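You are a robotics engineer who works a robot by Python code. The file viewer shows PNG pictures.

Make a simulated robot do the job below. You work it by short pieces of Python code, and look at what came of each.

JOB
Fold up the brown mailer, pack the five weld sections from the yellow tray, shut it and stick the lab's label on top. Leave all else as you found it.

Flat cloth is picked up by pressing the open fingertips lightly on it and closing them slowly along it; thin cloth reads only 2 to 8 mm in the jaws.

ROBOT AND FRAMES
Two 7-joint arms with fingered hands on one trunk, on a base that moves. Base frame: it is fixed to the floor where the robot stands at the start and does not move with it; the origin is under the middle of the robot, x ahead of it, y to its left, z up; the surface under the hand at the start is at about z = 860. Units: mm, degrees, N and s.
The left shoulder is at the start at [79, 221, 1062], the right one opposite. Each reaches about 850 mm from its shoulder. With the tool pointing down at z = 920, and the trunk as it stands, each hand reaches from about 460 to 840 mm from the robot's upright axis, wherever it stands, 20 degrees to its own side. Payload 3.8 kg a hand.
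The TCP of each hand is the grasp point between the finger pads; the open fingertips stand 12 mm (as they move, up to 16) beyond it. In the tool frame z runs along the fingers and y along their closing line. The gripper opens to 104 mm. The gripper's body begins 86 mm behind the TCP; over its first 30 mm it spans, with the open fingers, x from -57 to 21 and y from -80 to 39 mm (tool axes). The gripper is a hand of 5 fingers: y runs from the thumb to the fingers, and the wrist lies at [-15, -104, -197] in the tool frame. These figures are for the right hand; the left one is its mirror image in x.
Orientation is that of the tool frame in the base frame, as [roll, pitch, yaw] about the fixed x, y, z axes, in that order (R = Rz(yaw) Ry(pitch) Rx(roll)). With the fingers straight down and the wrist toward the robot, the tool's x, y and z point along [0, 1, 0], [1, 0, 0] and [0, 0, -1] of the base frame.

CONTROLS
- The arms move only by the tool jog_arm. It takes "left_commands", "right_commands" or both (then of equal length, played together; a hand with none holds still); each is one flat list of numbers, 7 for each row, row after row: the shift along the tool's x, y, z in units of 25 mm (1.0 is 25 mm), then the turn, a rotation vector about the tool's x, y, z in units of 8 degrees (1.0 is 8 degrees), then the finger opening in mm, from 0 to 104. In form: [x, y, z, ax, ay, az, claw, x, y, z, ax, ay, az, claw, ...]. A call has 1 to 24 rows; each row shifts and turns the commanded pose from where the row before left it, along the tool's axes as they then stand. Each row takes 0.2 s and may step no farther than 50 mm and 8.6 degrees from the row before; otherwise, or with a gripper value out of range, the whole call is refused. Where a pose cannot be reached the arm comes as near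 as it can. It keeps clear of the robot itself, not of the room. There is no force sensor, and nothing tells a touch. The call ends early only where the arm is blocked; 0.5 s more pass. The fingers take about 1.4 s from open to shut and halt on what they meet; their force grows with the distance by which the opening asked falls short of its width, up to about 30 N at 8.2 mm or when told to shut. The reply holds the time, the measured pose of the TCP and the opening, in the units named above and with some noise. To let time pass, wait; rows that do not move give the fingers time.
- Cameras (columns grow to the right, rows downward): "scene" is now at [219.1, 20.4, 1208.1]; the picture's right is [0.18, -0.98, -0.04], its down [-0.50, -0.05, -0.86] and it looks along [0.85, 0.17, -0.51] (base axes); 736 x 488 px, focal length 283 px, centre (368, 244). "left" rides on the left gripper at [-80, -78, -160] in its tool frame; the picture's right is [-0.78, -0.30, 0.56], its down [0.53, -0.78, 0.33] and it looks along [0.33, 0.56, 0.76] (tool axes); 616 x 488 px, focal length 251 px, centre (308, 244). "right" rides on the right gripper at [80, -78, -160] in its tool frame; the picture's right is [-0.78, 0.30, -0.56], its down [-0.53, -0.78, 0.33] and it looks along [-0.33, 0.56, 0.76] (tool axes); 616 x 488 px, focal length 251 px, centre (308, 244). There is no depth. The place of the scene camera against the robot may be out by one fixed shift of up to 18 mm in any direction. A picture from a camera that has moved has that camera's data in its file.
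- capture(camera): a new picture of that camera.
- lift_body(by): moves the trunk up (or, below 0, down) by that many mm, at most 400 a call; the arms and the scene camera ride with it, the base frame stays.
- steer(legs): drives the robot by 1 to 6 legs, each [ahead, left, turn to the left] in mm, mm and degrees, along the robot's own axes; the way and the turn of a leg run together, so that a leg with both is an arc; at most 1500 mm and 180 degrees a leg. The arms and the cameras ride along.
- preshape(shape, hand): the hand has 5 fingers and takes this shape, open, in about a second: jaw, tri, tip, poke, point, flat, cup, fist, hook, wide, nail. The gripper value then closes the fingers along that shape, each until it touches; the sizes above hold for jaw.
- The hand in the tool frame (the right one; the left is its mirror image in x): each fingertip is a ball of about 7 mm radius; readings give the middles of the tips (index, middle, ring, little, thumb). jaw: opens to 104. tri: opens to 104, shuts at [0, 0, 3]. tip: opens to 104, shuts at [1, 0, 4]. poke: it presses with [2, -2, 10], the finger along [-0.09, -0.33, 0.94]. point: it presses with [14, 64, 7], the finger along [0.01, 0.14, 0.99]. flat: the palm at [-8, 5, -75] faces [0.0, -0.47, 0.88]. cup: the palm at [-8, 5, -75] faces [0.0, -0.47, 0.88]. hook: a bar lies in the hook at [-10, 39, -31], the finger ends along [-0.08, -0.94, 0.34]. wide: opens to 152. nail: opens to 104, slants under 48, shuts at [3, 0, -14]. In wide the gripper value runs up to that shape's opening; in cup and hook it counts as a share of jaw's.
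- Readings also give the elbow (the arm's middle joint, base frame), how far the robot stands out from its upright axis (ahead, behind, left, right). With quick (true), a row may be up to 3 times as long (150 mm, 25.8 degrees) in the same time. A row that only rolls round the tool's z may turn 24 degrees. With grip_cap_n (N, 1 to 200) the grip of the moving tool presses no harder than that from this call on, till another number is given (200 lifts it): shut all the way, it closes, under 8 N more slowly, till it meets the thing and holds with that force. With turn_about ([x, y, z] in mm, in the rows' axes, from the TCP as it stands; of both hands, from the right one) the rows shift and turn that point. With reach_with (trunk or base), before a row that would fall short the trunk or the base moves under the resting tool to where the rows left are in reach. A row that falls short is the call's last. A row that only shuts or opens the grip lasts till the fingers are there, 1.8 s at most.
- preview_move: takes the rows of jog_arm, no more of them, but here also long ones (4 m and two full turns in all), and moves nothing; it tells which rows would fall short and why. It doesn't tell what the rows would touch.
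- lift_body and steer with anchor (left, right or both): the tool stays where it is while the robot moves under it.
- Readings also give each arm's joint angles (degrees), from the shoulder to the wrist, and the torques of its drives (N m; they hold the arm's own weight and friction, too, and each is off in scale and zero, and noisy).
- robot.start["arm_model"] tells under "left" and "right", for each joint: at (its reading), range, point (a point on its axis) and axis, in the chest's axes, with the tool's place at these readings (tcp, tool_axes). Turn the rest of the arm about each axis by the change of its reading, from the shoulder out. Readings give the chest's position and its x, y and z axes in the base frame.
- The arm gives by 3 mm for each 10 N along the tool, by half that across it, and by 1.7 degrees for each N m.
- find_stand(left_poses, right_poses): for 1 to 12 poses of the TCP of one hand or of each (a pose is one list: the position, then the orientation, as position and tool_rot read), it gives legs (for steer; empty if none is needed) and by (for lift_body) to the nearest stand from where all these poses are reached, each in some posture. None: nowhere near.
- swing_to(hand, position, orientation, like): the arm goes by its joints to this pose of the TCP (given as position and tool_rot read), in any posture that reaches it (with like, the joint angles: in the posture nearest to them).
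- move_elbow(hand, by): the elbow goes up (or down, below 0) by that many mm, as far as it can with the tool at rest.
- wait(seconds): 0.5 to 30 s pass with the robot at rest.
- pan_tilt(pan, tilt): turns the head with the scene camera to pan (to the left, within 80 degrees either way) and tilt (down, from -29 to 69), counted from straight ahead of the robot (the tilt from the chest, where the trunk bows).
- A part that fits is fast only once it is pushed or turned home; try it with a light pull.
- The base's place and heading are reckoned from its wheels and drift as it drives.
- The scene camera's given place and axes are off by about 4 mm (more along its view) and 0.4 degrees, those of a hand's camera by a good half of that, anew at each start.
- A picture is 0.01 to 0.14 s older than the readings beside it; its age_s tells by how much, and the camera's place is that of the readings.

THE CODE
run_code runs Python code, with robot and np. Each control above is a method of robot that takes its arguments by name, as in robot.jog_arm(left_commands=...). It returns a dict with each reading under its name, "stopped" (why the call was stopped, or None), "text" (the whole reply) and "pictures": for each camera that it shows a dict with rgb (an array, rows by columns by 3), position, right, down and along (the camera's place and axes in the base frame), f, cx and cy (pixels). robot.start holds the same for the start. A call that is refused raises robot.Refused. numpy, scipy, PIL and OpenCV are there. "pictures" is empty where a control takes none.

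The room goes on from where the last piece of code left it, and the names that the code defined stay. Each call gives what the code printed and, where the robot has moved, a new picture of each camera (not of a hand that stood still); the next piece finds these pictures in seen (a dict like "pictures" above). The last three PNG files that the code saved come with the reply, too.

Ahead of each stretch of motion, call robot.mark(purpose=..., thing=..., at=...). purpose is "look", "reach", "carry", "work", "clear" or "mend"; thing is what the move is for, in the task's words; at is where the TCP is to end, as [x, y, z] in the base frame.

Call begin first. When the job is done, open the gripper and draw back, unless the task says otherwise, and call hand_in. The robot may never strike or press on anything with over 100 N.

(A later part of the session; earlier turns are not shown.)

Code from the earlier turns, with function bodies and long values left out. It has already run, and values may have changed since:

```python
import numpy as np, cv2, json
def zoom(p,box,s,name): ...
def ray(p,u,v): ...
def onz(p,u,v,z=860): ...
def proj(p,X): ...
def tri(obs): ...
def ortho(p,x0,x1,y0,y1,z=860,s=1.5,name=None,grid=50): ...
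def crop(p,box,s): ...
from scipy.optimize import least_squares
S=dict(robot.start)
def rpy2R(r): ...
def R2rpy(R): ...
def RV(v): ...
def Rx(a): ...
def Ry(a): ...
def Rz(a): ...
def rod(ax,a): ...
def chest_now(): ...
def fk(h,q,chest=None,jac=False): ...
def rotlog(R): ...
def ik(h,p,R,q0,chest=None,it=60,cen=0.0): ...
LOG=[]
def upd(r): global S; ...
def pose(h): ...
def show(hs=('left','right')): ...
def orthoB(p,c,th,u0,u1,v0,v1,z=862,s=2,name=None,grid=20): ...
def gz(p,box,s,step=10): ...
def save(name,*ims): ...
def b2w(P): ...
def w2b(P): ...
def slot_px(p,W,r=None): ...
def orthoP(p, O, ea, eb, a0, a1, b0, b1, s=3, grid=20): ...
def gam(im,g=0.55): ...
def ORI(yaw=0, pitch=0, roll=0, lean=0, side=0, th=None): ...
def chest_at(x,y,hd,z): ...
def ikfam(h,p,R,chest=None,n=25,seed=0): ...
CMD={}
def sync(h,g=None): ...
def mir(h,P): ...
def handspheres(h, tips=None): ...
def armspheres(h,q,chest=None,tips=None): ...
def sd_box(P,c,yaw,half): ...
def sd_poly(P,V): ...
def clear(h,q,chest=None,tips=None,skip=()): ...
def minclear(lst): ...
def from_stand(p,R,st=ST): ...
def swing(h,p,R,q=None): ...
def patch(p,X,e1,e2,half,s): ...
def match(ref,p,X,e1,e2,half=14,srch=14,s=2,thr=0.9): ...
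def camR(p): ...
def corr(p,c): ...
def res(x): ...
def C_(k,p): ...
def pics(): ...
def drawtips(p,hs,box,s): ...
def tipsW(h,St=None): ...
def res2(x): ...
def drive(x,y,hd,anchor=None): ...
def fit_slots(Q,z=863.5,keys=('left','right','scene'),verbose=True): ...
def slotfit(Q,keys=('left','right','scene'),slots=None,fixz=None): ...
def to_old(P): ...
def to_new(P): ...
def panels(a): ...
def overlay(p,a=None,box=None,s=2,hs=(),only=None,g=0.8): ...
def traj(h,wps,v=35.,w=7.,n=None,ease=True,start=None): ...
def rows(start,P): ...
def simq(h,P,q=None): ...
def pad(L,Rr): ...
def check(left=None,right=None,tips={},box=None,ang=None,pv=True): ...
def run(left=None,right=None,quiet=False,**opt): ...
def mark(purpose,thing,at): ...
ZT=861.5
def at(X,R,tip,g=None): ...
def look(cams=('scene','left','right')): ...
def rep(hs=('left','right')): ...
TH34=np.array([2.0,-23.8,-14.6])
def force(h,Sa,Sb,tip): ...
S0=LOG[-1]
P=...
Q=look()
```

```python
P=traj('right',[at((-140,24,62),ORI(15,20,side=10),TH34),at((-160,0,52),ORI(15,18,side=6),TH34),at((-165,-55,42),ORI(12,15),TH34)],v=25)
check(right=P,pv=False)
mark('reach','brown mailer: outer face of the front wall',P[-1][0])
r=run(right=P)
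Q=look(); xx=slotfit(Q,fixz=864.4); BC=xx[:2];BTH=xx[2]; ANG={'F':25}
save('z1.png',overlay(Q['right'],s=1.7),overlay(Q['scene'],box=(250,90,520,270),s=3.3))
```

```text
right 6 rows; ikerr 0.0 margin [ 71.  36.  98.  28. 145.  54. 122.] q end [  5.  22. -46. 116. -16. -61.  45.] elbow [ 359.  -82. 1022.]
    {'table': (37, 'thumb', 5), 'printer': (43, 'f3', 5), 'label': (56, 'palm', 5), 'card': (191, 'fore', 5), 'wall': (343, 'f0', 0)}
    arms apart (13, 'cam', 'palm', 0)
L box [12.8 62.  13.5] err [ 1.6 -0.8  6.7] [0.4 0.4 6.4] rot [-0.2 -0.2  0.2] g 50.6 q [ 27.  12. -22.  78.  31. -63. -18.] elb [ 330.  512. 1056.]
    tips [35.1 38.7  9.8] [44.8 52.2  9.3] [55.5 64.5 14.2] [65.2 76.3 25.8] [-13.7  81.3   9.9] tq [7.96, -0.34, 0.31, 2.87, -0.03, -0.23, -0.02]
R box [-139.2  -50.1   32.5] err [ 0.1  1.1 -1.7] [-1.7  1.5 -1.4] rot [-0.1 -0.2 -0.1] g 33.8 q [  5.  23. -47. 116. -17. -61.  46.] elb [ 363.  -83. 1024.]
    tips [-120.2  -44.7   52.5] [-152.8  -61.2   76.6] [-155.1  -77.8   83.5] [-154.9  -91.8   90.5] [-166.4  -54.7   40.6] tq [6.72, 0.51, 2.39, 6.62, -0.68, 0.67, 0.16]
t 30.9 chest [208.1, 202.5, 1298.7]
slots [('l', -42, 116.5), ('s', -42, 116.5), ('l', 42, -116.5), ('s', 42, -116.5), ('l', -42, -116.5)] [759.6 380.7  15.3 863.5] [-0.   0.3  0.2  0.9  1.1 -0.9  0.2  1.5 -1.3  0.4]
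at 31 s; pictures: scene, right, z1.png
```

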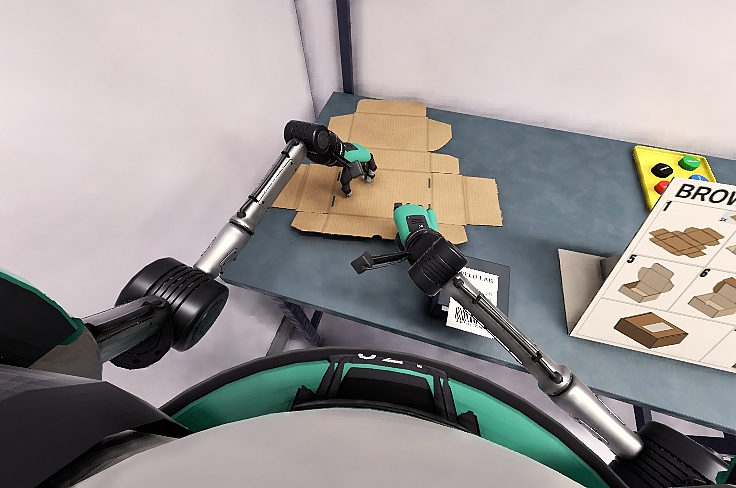

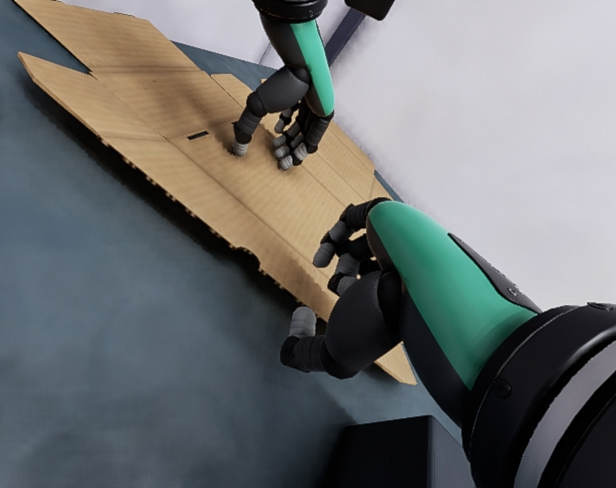

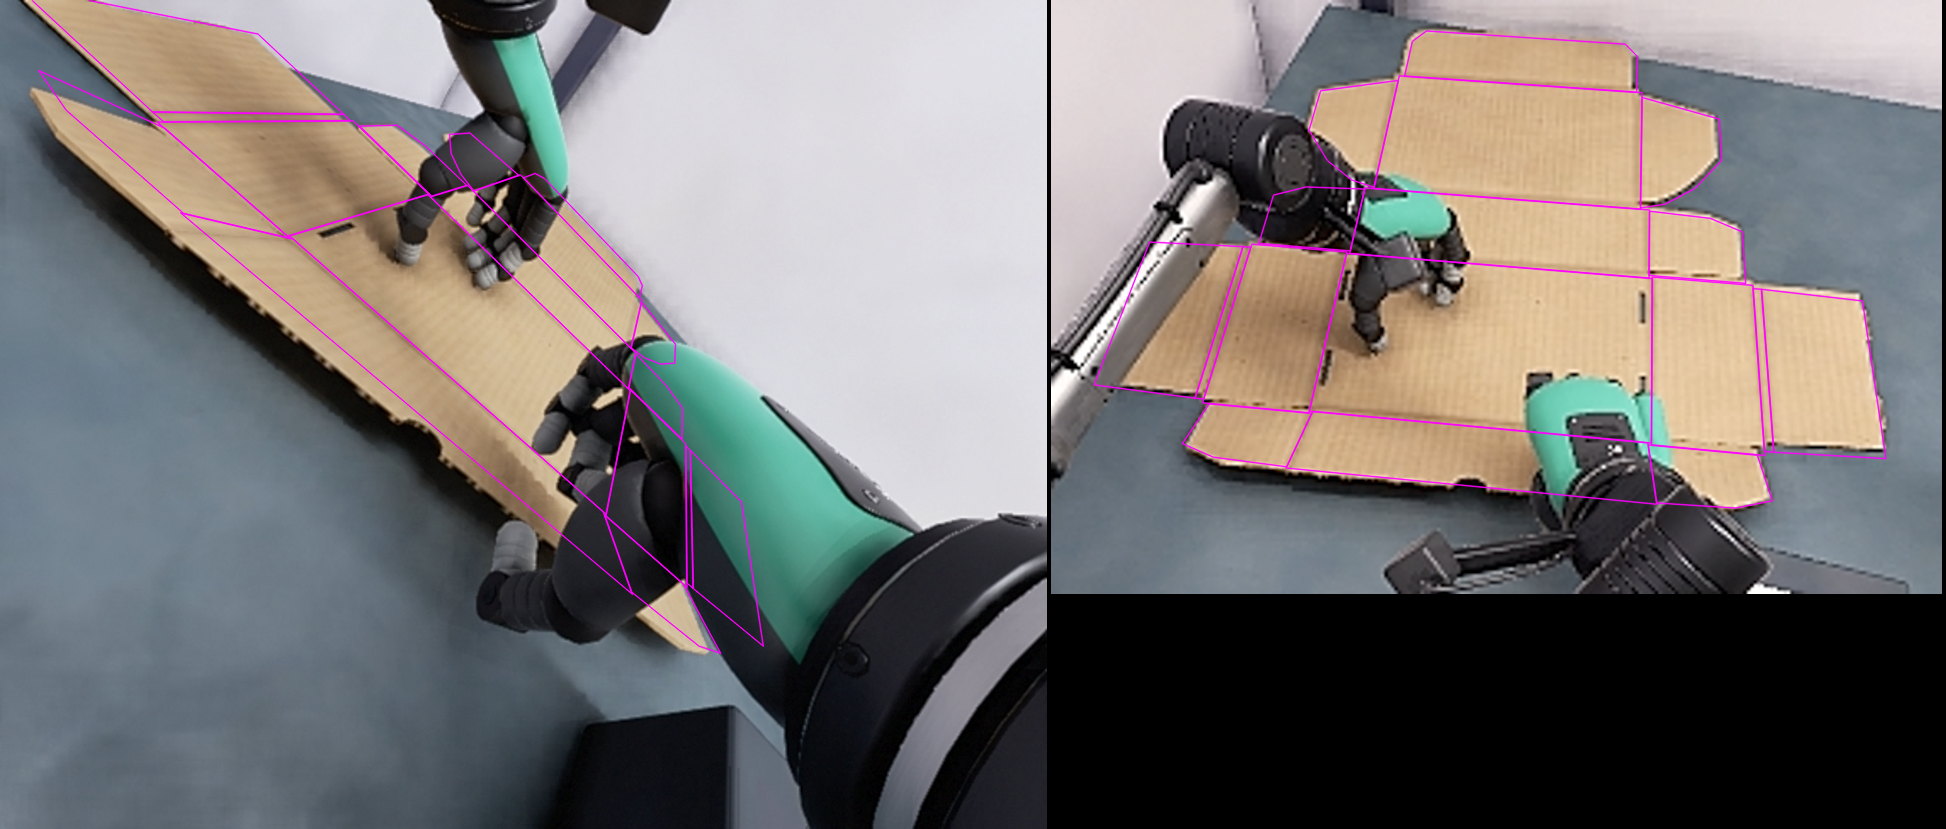

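```python
def robot_mask(p,grow=4):
    H,W=p['rgb'].shape[:2]; m=np.zeros((H,W),np.uint8)
    for h in('left','right'):
        C,r,n=armspheres(h,np.array(S[h+'_joint angles']))
        for c,rr,nn in zip(C,r,n):
            v=c-p['position']; d=np.linalg.norm(v)
            if d<=rr+grow+2: continue
            a=np.arcsin((rr+grow)/d); w=v/d; e1=np.cross(w,[.3,.5,.8]); e1/=np.linalg.norm(e1); e2=np.cross(w,e1)
            t=np.linspace(0,2*np.pi,20)[:,None]; D=w*np.cos(a)+np.sin(a)*(np.cos(t)*e1+np.sin(t)*e2)
            if (D@p['along']).min()<.08: continue
            cv2.fillConvexPoly(m,proj(p,p['position']+D*100).astype(np.int32),1)
    return m
def inside_poly(Qp,V,n):
    s=np.array([np.cross(b-a,Qp-a)@n for a,b in zip(V,np.roll(V,-1,0))]); return (s>0).all(0)|(s<0).all(0)
def hidden(cam,X,PN,own):
    hid=np.zeros(len(X),bool); D=X-cam; L=np.linalg.norm(D,axis=1)
    for nm,V in PN.items():
        n=np.cross(V[1]-V[0],V[2]-V[0]); n/=np.linalg.norm(n); den=D@n; den[np.abs(den)<1e-9]=1e-9
        t=((V[0]-cam)@n)/den
        hid|=(t>0)&((1-t)*L>5)&inside_poly(cam+D*t[:,None],V,n)&(own!=nm)
    return hid
FREE={'F':[0],'K':[0,1,2,3,4],'Sl':[0,2],'Sr':[0,2],'Il':[0,1,2],'Ir':[0,1,2],'Dl':[0,1,2,3,4],'Dr':[0,1,2,3,4]}
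FREE['F']=[3]
for k in('eFl','eFr','eBl','eBr'): FREE[k]=[1,2,3]
CRE={'bottom':[0,1,2,3],'B':[1],'L':[0,1,2],'F':[0,2],'Sl':[1],'Sr':[1]}; CRE['B']=[0,1,2]
def fitbox(Q,free,pose_=True,keys=None,its=(10,7,4,3),only=None,verbose=True):
    global BC,BTH
    keys=keys or list(Q); M={k:robot_mask(Q[k]) for k in keys}
    G={k:cv2.GaussianBlur(Q[k]['rgb'].astype(np.float32),(0,0),.6) for k in keys}
    PN=panels(ANG); SM=[]
    for nm,V in PN.items():
        if only and nm not in only: continue
        for i in FREE.get(nm,[]):
            a,b=V[i],V[(i+1)%len(V)]; n=max(2,int(np.linalg.norm(b-a)/7))
            for t in (np.arange(n)+.5)/n:
                if nm=='F' and abs(t-.5)<.07: continue
                SM.append((nm,i,t))
    own=np.array([s[0] for s in SM])
    def pts(x):
        a=dict(ANG); a.update(zip(free,x[3:])); PN=panels(a); X=[];Dd=[];Cn=[]
        for nm,i,t in SM:
            V=PN[nm];A,B=V[i],V[(i+1)%len(V)]; X.append(A+(B-A)*t); Dd.append(B-A); Cn.append(V.mean(0))
        Mx=Rz(x[2]).T; o=np.array([x[0],x[1],ZT])
        return np.array(X)@Mx+o,np.array(Dd)@Mx,np.array(Cn)@Mx+o,{k:V@Mx+o for k,V in PN.items()}
    x=np.r_[BC,BTH,[ANG.get(k,0.) for k in free]]; x0=x.copy()
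    for w in its:
        X,Dd,Cn,PW=pts(x); ob=[]
        for k in keys:
            p=Q[k]; H,W=M[k].shape; ok=((X-p['position'])@p['along']>30)&~hidden(p['position'],X,PW,own)
            uv=proj(p,X); tg=proj(p,X+Dd/np.linalg.norm(Dd,axis=1)[:,None])-uv; nr=np.c_[-tg[:,1],tg[:,0]]; nr/=np.linalg.norm(nr,axis=1)[:,None]+1e-9
            nr*=np.sign(((uv-proj(p,X+(Cn-X)*.1))*nr).sum(1))[:,None]
            ww=w if k!='scene' else max(2,w*.6)
            ok&=(uv[:,0]>ww+3)&(uv[:,0]<W-ww-3)&(uv[:,1]>ww+3)&(uv[:,1]<H-ww-3)
            idx=[i for i in np.where(ok)[0] if not M[k][int(uv[i,1]),int(uv[i,0])]]
            if not idx: continue
            idx=np.array(idx); ds=np.arange(-ww-1,ww+1.01,.25); U=(uv[idx,None]+ds[None,:,None]*nr[idx,None]).astype(np.float32)
            pr=cv2.remap(G[k],U[...,0]-.5,U[...,1]-.5,cv2.INTER_LINEAR); br=pr[...,0]-pr[...,2]+.25*pr[...,0]
            g=(br[:,:-8]-br[:,8:])*np.exp(-.5*(ds[4:-4]/(ww*1.3))**2); j=g.argmax(1); gm=g.max(1); kp=(gm>16)&(j>0)&(j<g.shape[1]-1)
            ob.append((k,idx[kp],uv[idx[kp]]+ds[4:-4][j[kp]][:,None]*nr[idx[kp]],nr[idx[kp]]))
        def r(x):
            X=pts(x)[0]
            return np.concatenate([((proj(Q[k],X[i])-t)*n).sum(1)*(1.5 if k=='scene' else 1) for k,i,t,n in ob]+[(x[:3]-x0[:3])*(np.array([.1,.1,.2]) if pose_ else 1e3),(x[3:]-x0[3:])*.02])
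        s=least_squares(r,x,loss='cauchy',f_scale=max(1,w/4),x_scale=np.r_[1,1,.3,np.ones(len(free))],max_nfev=12); x=s.x
    BC=x[:2].copy();BTH=float(x[2]); ANG.update({k:round(float(v),1) for k,v in zip(free,x[3:])})
    if verbose: print('fit',BC,round(BTH,2),ANG,'n',{k:len(i) for k,i,t,n in ob},'med',np.round(np.median(np.abs(r(x))),2),{f:int(sum((own[i]==f).sum() for k,i,t,n in ob)) for f in free})
T_=2.9
ANG={'F':16}
fitbox(Q,['F','eFl','eFr'])
def hclear(h,p,R,ang,tips=None,skip=('bottom',)):
    C,r,n=handspheres(h,tips); A=w2b(C@R.T+p); o={}
    for nm,V in panels(ang).items():
        if nm in skip: continue
        d=sd_poly(A,V)-r; j=d.argmin()
        if d[j]<25: o[nm]=(round(d[j]),n[j])
    return o
for u,yw in((20,-35),(25,-35),(25,-20),(30,-10),(25,-55),(20,-70)):
    print(u,yw,hclear('left',b2w((u,50,13)),ORI(yw),{'F':125,'B':90}))
```

```text
fit [759.9 379.9] 16.28 {'F': 18.9, 'eFl': 0.5, 'eFr': -2.1} n {'scene': 197, 'left': 116, 'right': 131} med 0.76 {'F': 29, 'eFl': 36, 'eFr': 14}
20 -35 {'F': (16, 'thumb'), 'B': (-1, 'f2'), 'L': (4, 'f3')}
25 -35 {'F': (21, 'thumb'), 'B': (-6, 'f2'), 'L': (0, 'f3')}
25 -20 {'F': (17, 'thumb'), 'B': (-6, 'f2'), 'L': (4, 'f2'), 'Dl': (24, 'palm')}
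30 -10 {'F': (21, 'thumb'), 'B': (-8, 'f2'), 'L': (3, 'f2'), 'Dl': (20, 'f3')}
25 -55 {'B': (-8, 'f3'), 'L': (-4, 'f3'), 'Dl': (24, 'palm')}
20 -70 {'B': (-1, 'f3'), 'L': (0, 'palm'), 'Dl': (20, 'palm')}
at 31 s; pictures: none, as the robot has not moved
```

```python
xx=slotfit(Q,fixz=864.4); BC=(BC+xx[:2])/2;BTH=(BTH+xx[2])/2
pl=w2b(CMD['left'][0]); print(pl)
Lp=traj('left',[(b2w(pl+[0,0,12]),None,None),(b2w((21,50,19)),ORI(-30),None),(b2w((22,48,7)),ORI(-30),None)],n=5,ease=False)
def fw(a,r=68,off=11,v=-72): 
    a=np.radians(a); return (-79.5-r*np.cos(a)-off*np.sin(a),v,2.9+r*np.sin(a)-off*np.cos(a))
Rf=ORI(12,22)
Rp=traj('right',[at((-170,-70,22),Rf,TH34),at((-162,-72,14.5),Rf,TH34)],n=5)
Rp+=traj('right',[at(fw(a,off=11+max(0,a-90)/14),ORI(12,22-max(0,a-40)/8),TH34) for a in(19,30,45,60,75,90,105,118)],v=14,start=Rp[-1])
check(Lp,Rp)
mark('work','brown mailer: raise the front wall',Rp[-1][0])
r=run(Lp,Rp); print(force('right',LOG[-1],LOG[-2],TH34))
Q=look(); ANG={'F':118}; fitbox(Q,['F','eFl','eFr'])
save('z1.png',overlay(Q['right'],s=1.7),overlay(Q['scene'],box=(250,90,520,270),s=3.3))
```

```text
slots [('s', -42, 116.5), ('l', 42, -116.5), ('s', 42, -116.5), ('l', -42, -116.5), ('s', -42, -116.5)] [761.6 381.7  14.9 863.5] [-0.3  0.7 -0.2 -0.7  0.2  1.1  0.1  0.6  0.4 -1.5]
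[ 3.7 62.2  7. ]
left 16 rows; ikerr 0.0 margin [ 93.  31. 124.  65. 133.  51. 154.] q end [ 30.   8. -23.  73.  24. -60. -10.] elbow [ 343.  495. 1055.]
    {'table': (-3, 'f1', 4), 'printer': (180, 'cam', 4), 'label': (205, 'cam', 4), 'card': (394, 'cam', 3), 'wall': (147, 'upper', 0)}
right 16 rows; ikerr 0.0 margin [ 67.  43. 100.  28. 140.  54. 120.] q end [ 25.  20. -44.  99.   3. -60.  36.] elbow [ 448.  -47. 1049.]
    {'table': (9, 'thumb', 4), 'printer': (10, 'palm', 4), 'label': (19, 'palm', 4), 'card': (128, 'fore', 15), 'wall': (390, 'cam', 15)}
    arms apart (39, 'cam', 'cam', 15)
    preview: every row is in reach | left fingertips at the last pose, as now bent (base frame): [[799.0, 419.0, 865.0], [803.0, 436.0, 865.0], [808.0, 451.0, 869.0], [813.0, 465.0, 880.0], [737.0, 441.0, 866.0]] | right fingertips at the last pose, as now bent (base frame): [[765.0, 318.0, 940.0], [740.0, 292.0, 966.0], [743.0, 276.0, 973.0], [746.0, 264.0, 980.0], [723.0, 296.0, 930.0]]
L box [23.4 46.7 12. ] err [ 1.1 -2.3  4.6] [ 1.7 -0.3  5.5] rot [-0.2 -0.2  0.1] g 49.3 q [ 32.  13. -30.  74.  28. -59.  -5.] elb [ 347.  516. 1065.]
    tips [48.  25.7  8.3] [56.3 40.1  7.8] [65.7 53.4 12.7] [74.1 66.2 24.3] [-3.5 61.6 10.1] tq [7.71, 0.03, 0.65, 2.75, -0.02, -0.53, -0.06]
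R box [-31.8 -66.5  61.6] err [0.2 1.2 1.2] [1.9 2.8 2.3] rot [ 0.3 -0.3  0.4] g 34.0 q [ 24.  20. -44.  99.   3. -60.  36.] elb [ 449.  -46. 1050.]
    tips [-12.  -60.9  80.6] [-43.3 -77.6 106.3] [-45.2 -94.1 113.3] [ -44.4 -108.1  120.4] [-58.7 -70.5  71.8] tq [12.55, 0.62, 4.47, 5.41, -0.88, 0.71, 0.1]
t 34.6 chest [209.7, 203.0, 1299.6]
(array([-2.4,  1.8, -1.4]), array([ 4.2, -0.7,  0.5, -1.2,  0.4, -0.1,  0. ]))
fit [770.8 381.6] 20.68 {'F': 101.6, 'eFl': -189.5, 'eFr': -728.9} n {'scene': 126, 'left': 109, 'right': 67} med 0.44 {'F': 28, 'eFl': 2, 'eFr': 4}
at 35 s; pictures: scene, right, left, z1.png
```

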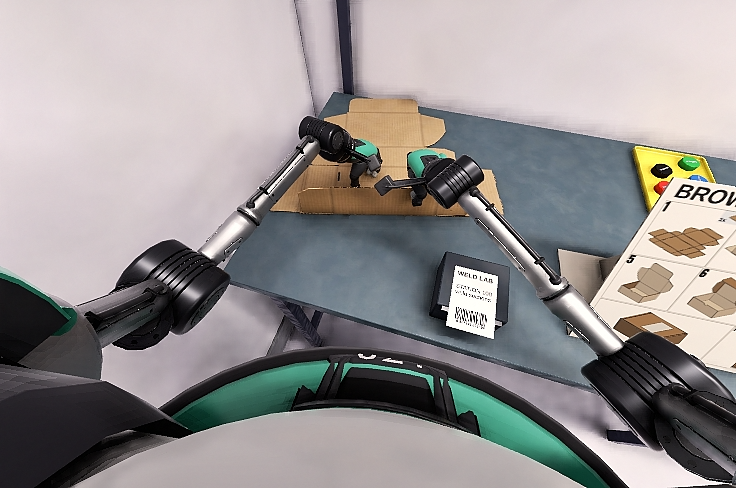

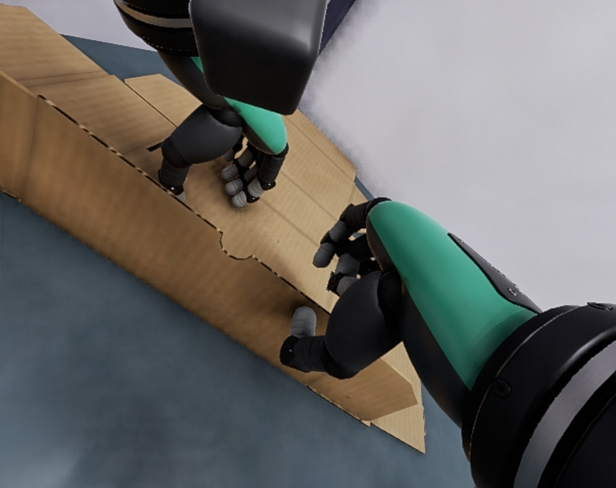

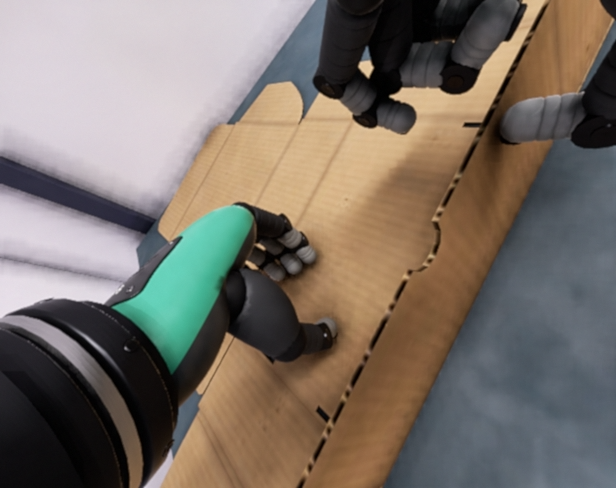

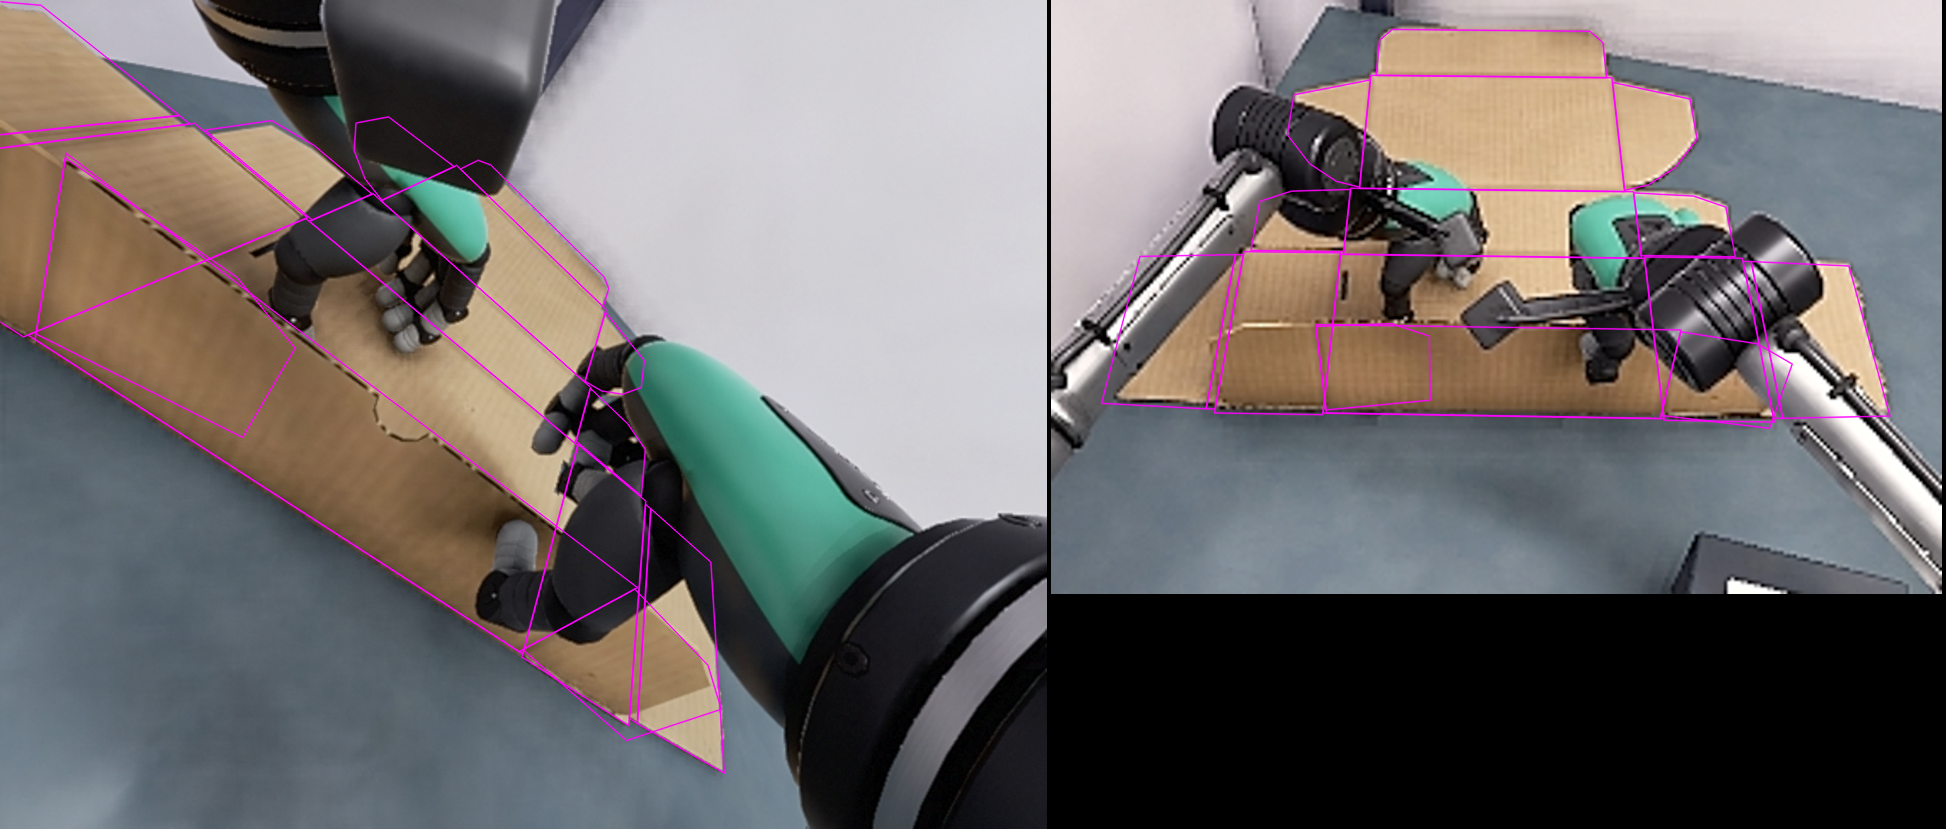

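```python
ANG={'F':102}; fitbox(Q,['F'])
rep()
pl,Rl=pose('left')
for f in(110,118,125): print(f,hclear('left',pl,Rl,{'F':f}))
def view(Q,ks=('right','left'),sb=(230,60,540,290),name='z1.png'):
    save(name,*[overlay(Q[k],s=1.6) for k in ks])
    if sb: save(name.replace('1','2'),overlay(Q['scene'],box=sb,s=900/(sb[2]-sb[0])),gam(crop(Q['scene'],sb,900/(sb[2]-sb[0])),.8))
view(Q)
```

```text
fit [770.7 381.8] 20.67 {'F': 101.6} n {'scene': 127, 'left': 109, 'right': 73} med 0.38 {'F': 29}
L box [17.8 47.  12. ] err [ 0.9 -2.4  4.6] [ 1.7 -0.5  5.5] rot [-0.3 -0.2  0.1] g 49.3 q [ 32.  13. -30.  74.  28. -59.  -5.] elb [ 347.  516. 1065.]
    tips [40.5 24.   8.3] [50.  37.6  7.8] [60.5 50.  12.7] [70.1 62.  24.3] [-7.7 64.3 10.1] tq [7.71, 0.03, 0.65, 2.75, -0.02, -0.53, -0.06]
R box [-47.2 -60.8  61.6] err [0.3 1.1 1.2] [2.1 2.6 2.3] rot [ 0.2 -0.3  0.4] g 34.0 q [ 24.  20. -44.  99.   3. -60.  36.] elb [ 449.  -46. 1050.]
    tips [-27.  -57.   80.6] [-59.6 -70.8 106.3] [-62.9 -87.1 113.3] [ -63.5 -101.1  120.4] [-74.3 -62.4  71.8] tq [12.55, 0.62, 4.47, 5.41, -0.88, 0.71, 0.1]
t 34.6 chest [209.7, 203.0, 1299.6]
110 {'B': (15, 'f2')}
118 {'F': (20, 'thumb'), 'B': (15, 'f2')}
125 {'F': (13, 'thumb'), 'B': (15, 'f2')}
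at 35 s; pictures: z1.png, z2.png
```

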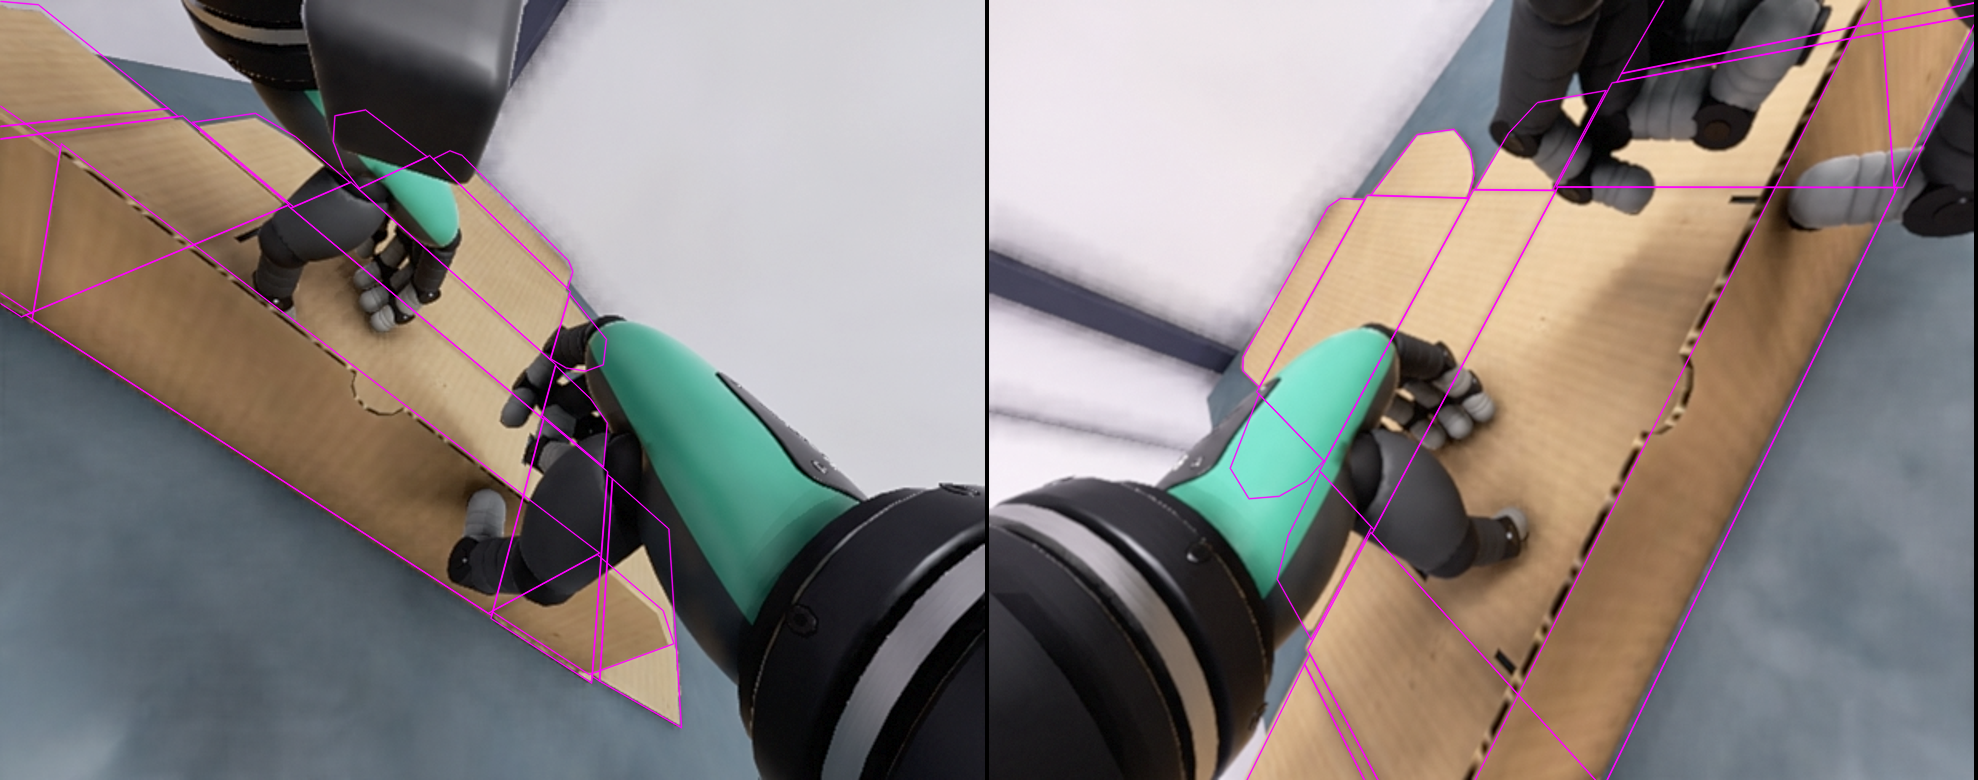

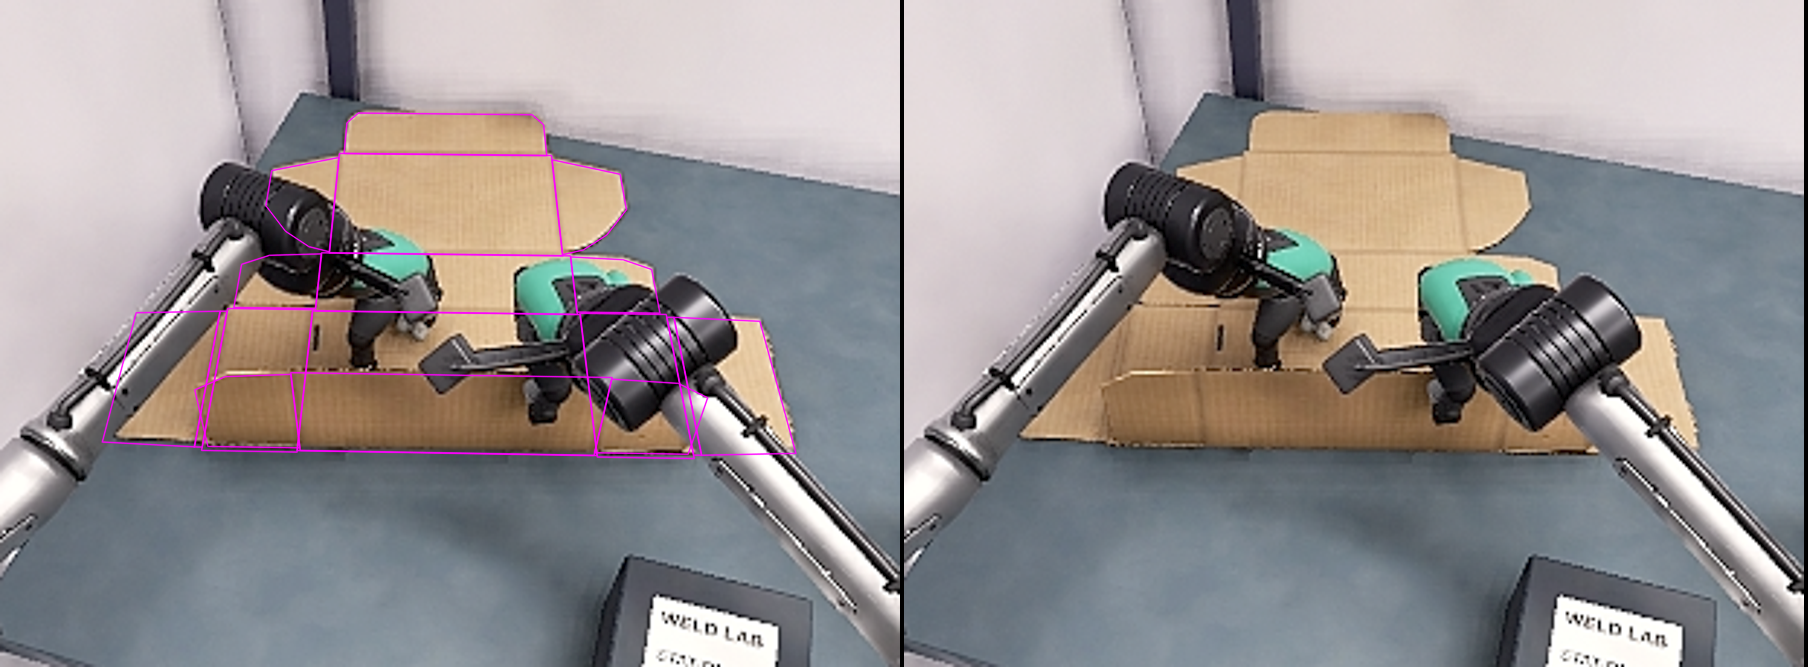

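```python
Rn=CMD['right'][1]
P=traj('right',[at(fw(110,r=67,off=10,v=-63),Rn,TH34),at(fw(120,r=66,off=10.5,v=-63),Rn,TH34)],n=3)
P+=[P[-1]]*2
P+=traj('right',[at(fw(100,r=66,off=11,v=-63),Rn,TH34),at(fw(70,r=68,off=12,v=-63),Rn,TH34)],v=15,start=P[-1])
check(right=P,pv=False)
mark('work','brown mailer: overbend the front wall',P[3][0])
r=run(right=P)
Q=look(); ANG={'F':86}; fitbox(Q,['F']); view(Q)
```

```text
right 10 rows; ikerr 0.0 margin [ 85.  41. 103.  37. 160.  53. 133.] q end [ 19.  23. -44. 107.  -0. -62.  39.] elbow [ 425.  -69. 1041.]
    {'table': (58, 'thumb', 9), 'printer': (72, 'thumb', 9), 'label': (87, 'fore', 9), 'card': (124, 'fore', 2), 'wall': (384, 'cam', 2)}
    arms apart (19, 'cam', 'cam', 2)
L box [18.1 47.5 13.5] err [ 1.4 -1.5  6.6] [ 1.8 -0.4  6.4] rot [-0.3 -0.1  0.1] g 45.5 q [ 32.  13. -30.  74.  28. -59.  -5.] elb [ 347.  516. 1065.]
    tips [39.6 25.4  9.3] [49.4 39.8  9.8] [60.8 50.5 14.1] [70.4 62.5 25.6] [-4.5 62.4 11.4] tq [9.02, -0.09, 0.72, 1.7, -0.25, -0.26, -0.04]
R box [-86.8 -60.2  53.7] err [0.1 0.9 0.2] [1.5 2.2 0.2] rot [ 0.  -0.   0.2] g 34.1 q [ 18.  22. -44. 107.  -0. -62.  38.] elb [ 422.  -65. 1040.]
    tips [-66.5 -56.4  72.6] [-99.1 -70.   98.5] [-102.4  -86.3  105.6] [-103.  -100.3  112.8] [-113.2  -62.9   63.3] tq [10.7, 0.69, 3.78, 5.89, -0.43, 0.59, 0.07]
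t 37.1 chest [209.8, 203.0, 1299.5]
fit [769.9 380. ] 21.13 {'F': 93.8} n {'scene': 138, 'left': 106, 'right': 90} med 0.44 {'F': 3}
at 37 s; pictures: scene, right, left, z1.png, z2.png
```

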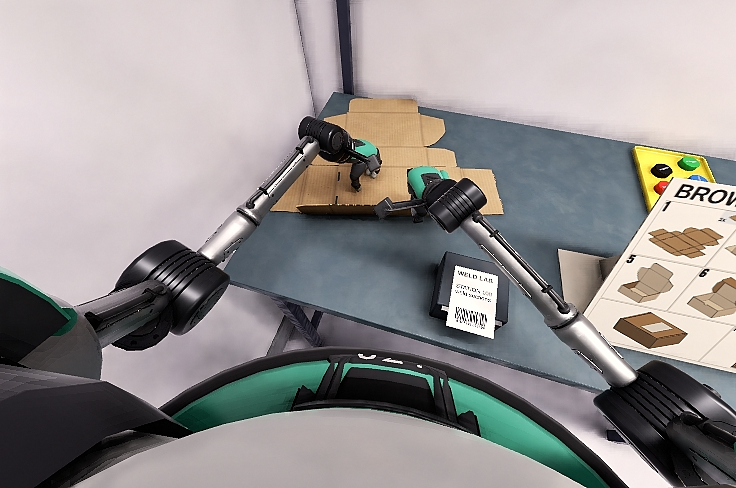

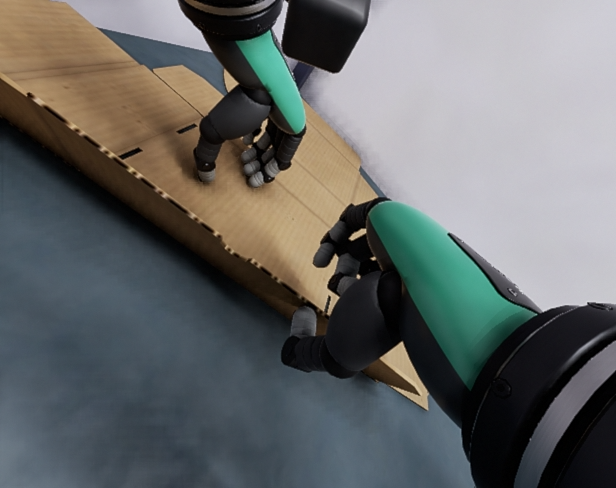

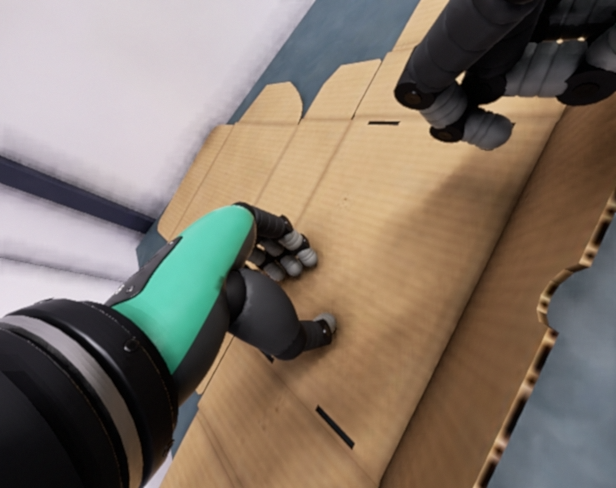

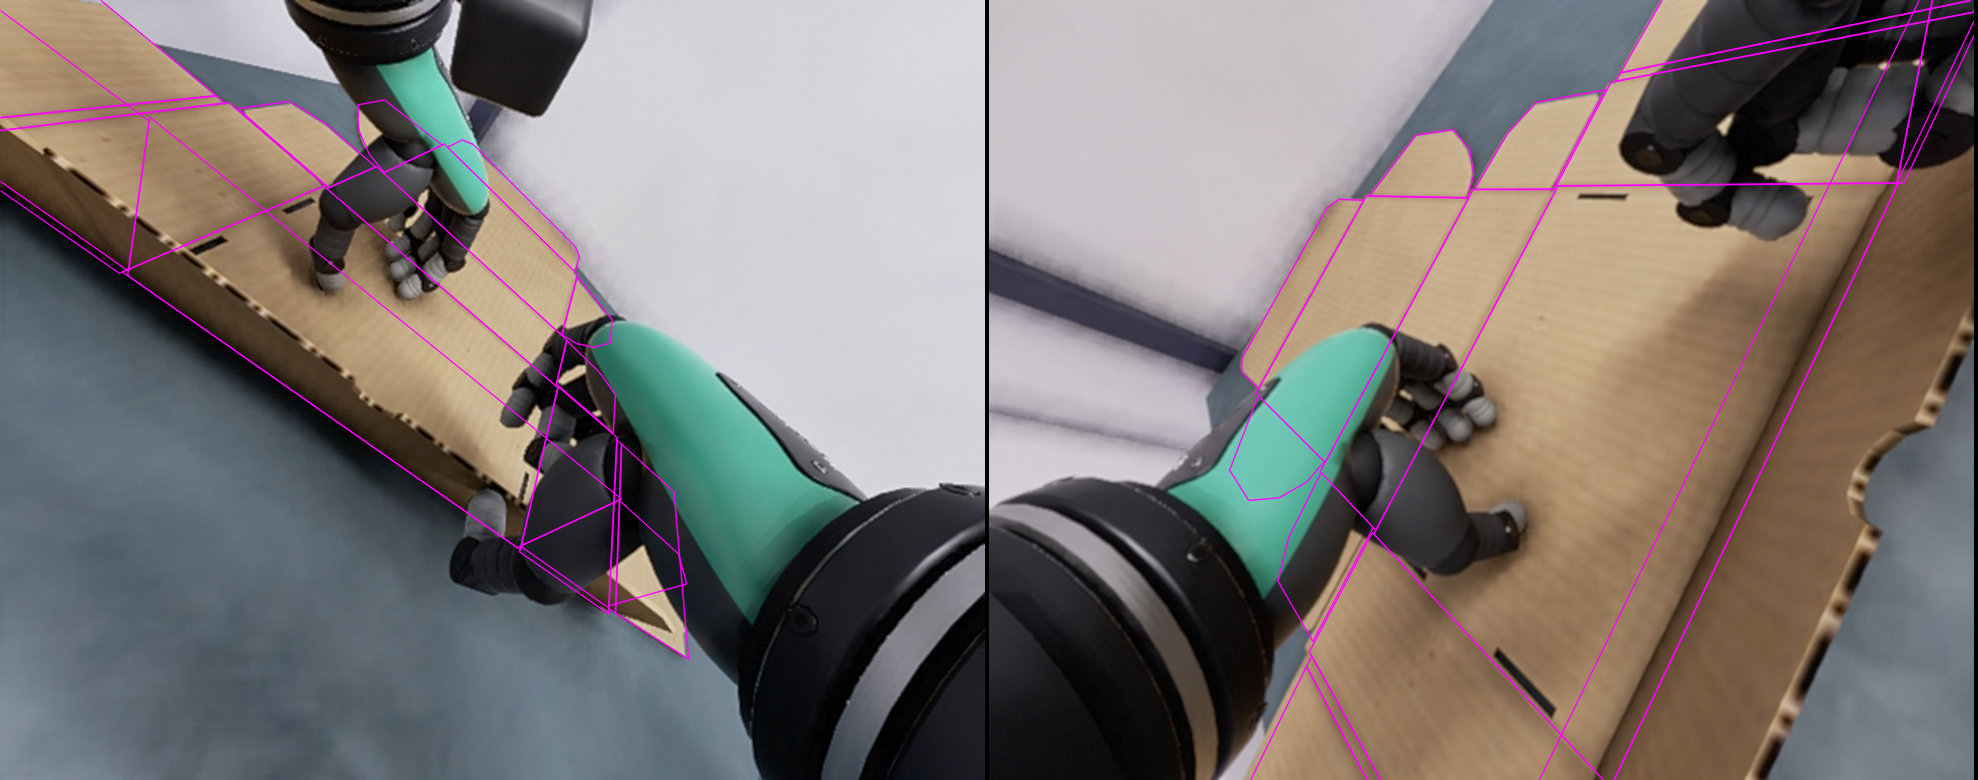

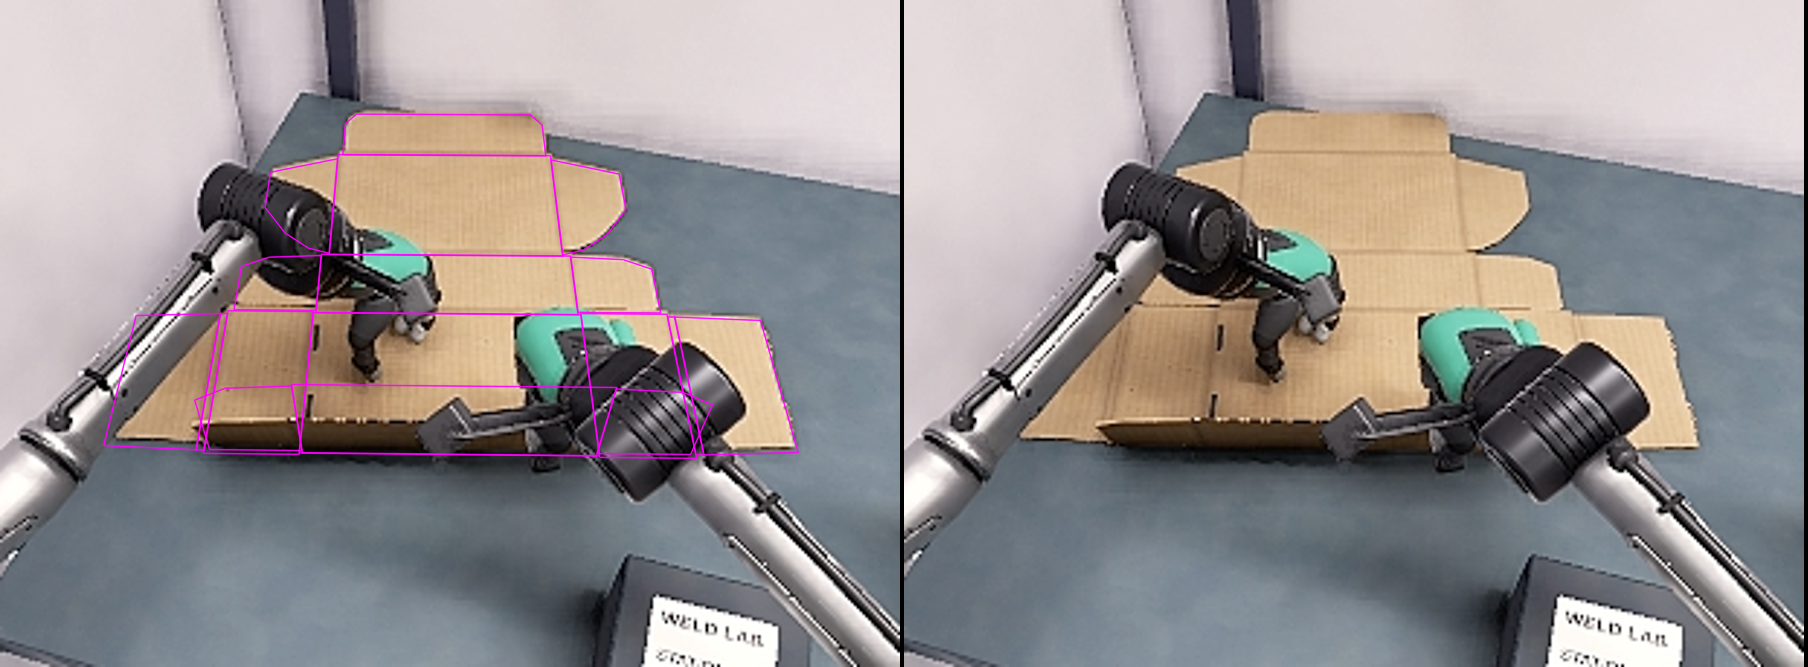

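```python
ANG={'F':70}; fitbox(Q,['F'])
P=traj('right',[at(fw(50,r=68,off=12,v=-63),Rn,TH34)],n=3)
check(right=P,pv=False)
mark('clear','brown mailer: front wall',P[-1][0])
r=run(right=P)
Q=look(); ANG={'F':63}; fitbox(Q,['F']); view(Q,sb=None)
```

```text
fit [769.8 379.8] 21.16 {'F': 70.5} n {'scene': 138, 'left': 109, 'right': 98} med 0.47 {'F': 4}
right 3 rows; ikerr 0.0 margin [ 81.  46. 103.  35. 161.  53. 132.] q end [ 15.  24. -44. 109.  -3. -60.  40.] elbow [ 409.  -80. 1037.]
    {'table': (42, 'thumb', 2), 'printer': (53, 'thumb', 2), 'label': (69, 'cuff', 2), 'card': (143, 'fore', 0), 'wall': (402, 'cam', 0)}
    arms apart (60, 'cam', 'palm', 0)
L box [19.9 48.6 13.2] err [ 1.4 -1.5  6.5] [ 1.4 -1.   5.8] rot [-0.3 -0.1  0.1] g 47.0 q [ 32.  13. -30.  74.  28. -59.  -6.] elb [ 347.  516. 1065.]
    tips [41.1 26.3  8.9] [52.4 38.9 10.1] [62.6 51.2 13.7] [72.3 63.1 25.3] [-2.6 63.7 11.1] tq [9.08, -0.03, 0.83, 2.1, -0.18, -0.3, -0.07]
R box [-103.9  -60.6   38.1] err [1.9 1.8 0.4] [ 2.3  1.1 -0.4] rot [ 0.  -0.   0.2] g 33.7 q [ 15.  24. -44. 108.  -2. -60.  40.] elb [ 408.  -80. 1038.]
    tips [-83.5 -56.9  57. ] [-116.2  -70.2   82.9] [-119.7  -86.5   90. ] [-120.4 -100.4   97.2] [-131.8  -61.9   47.4] tq [9.13, 1.38, 3.7, 6.36, -0.53, 0.58, 0.14]
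t 38.1 chest [209.9, 203.0, 1299.5]
fit [772.  380.5] 20.99 {'F': 60.3} n {'scene': 150, 'left': 111, 'right': 80} med 0.38 {'F': 5}
at 38 s; pictures: scene, right, z1.png
```

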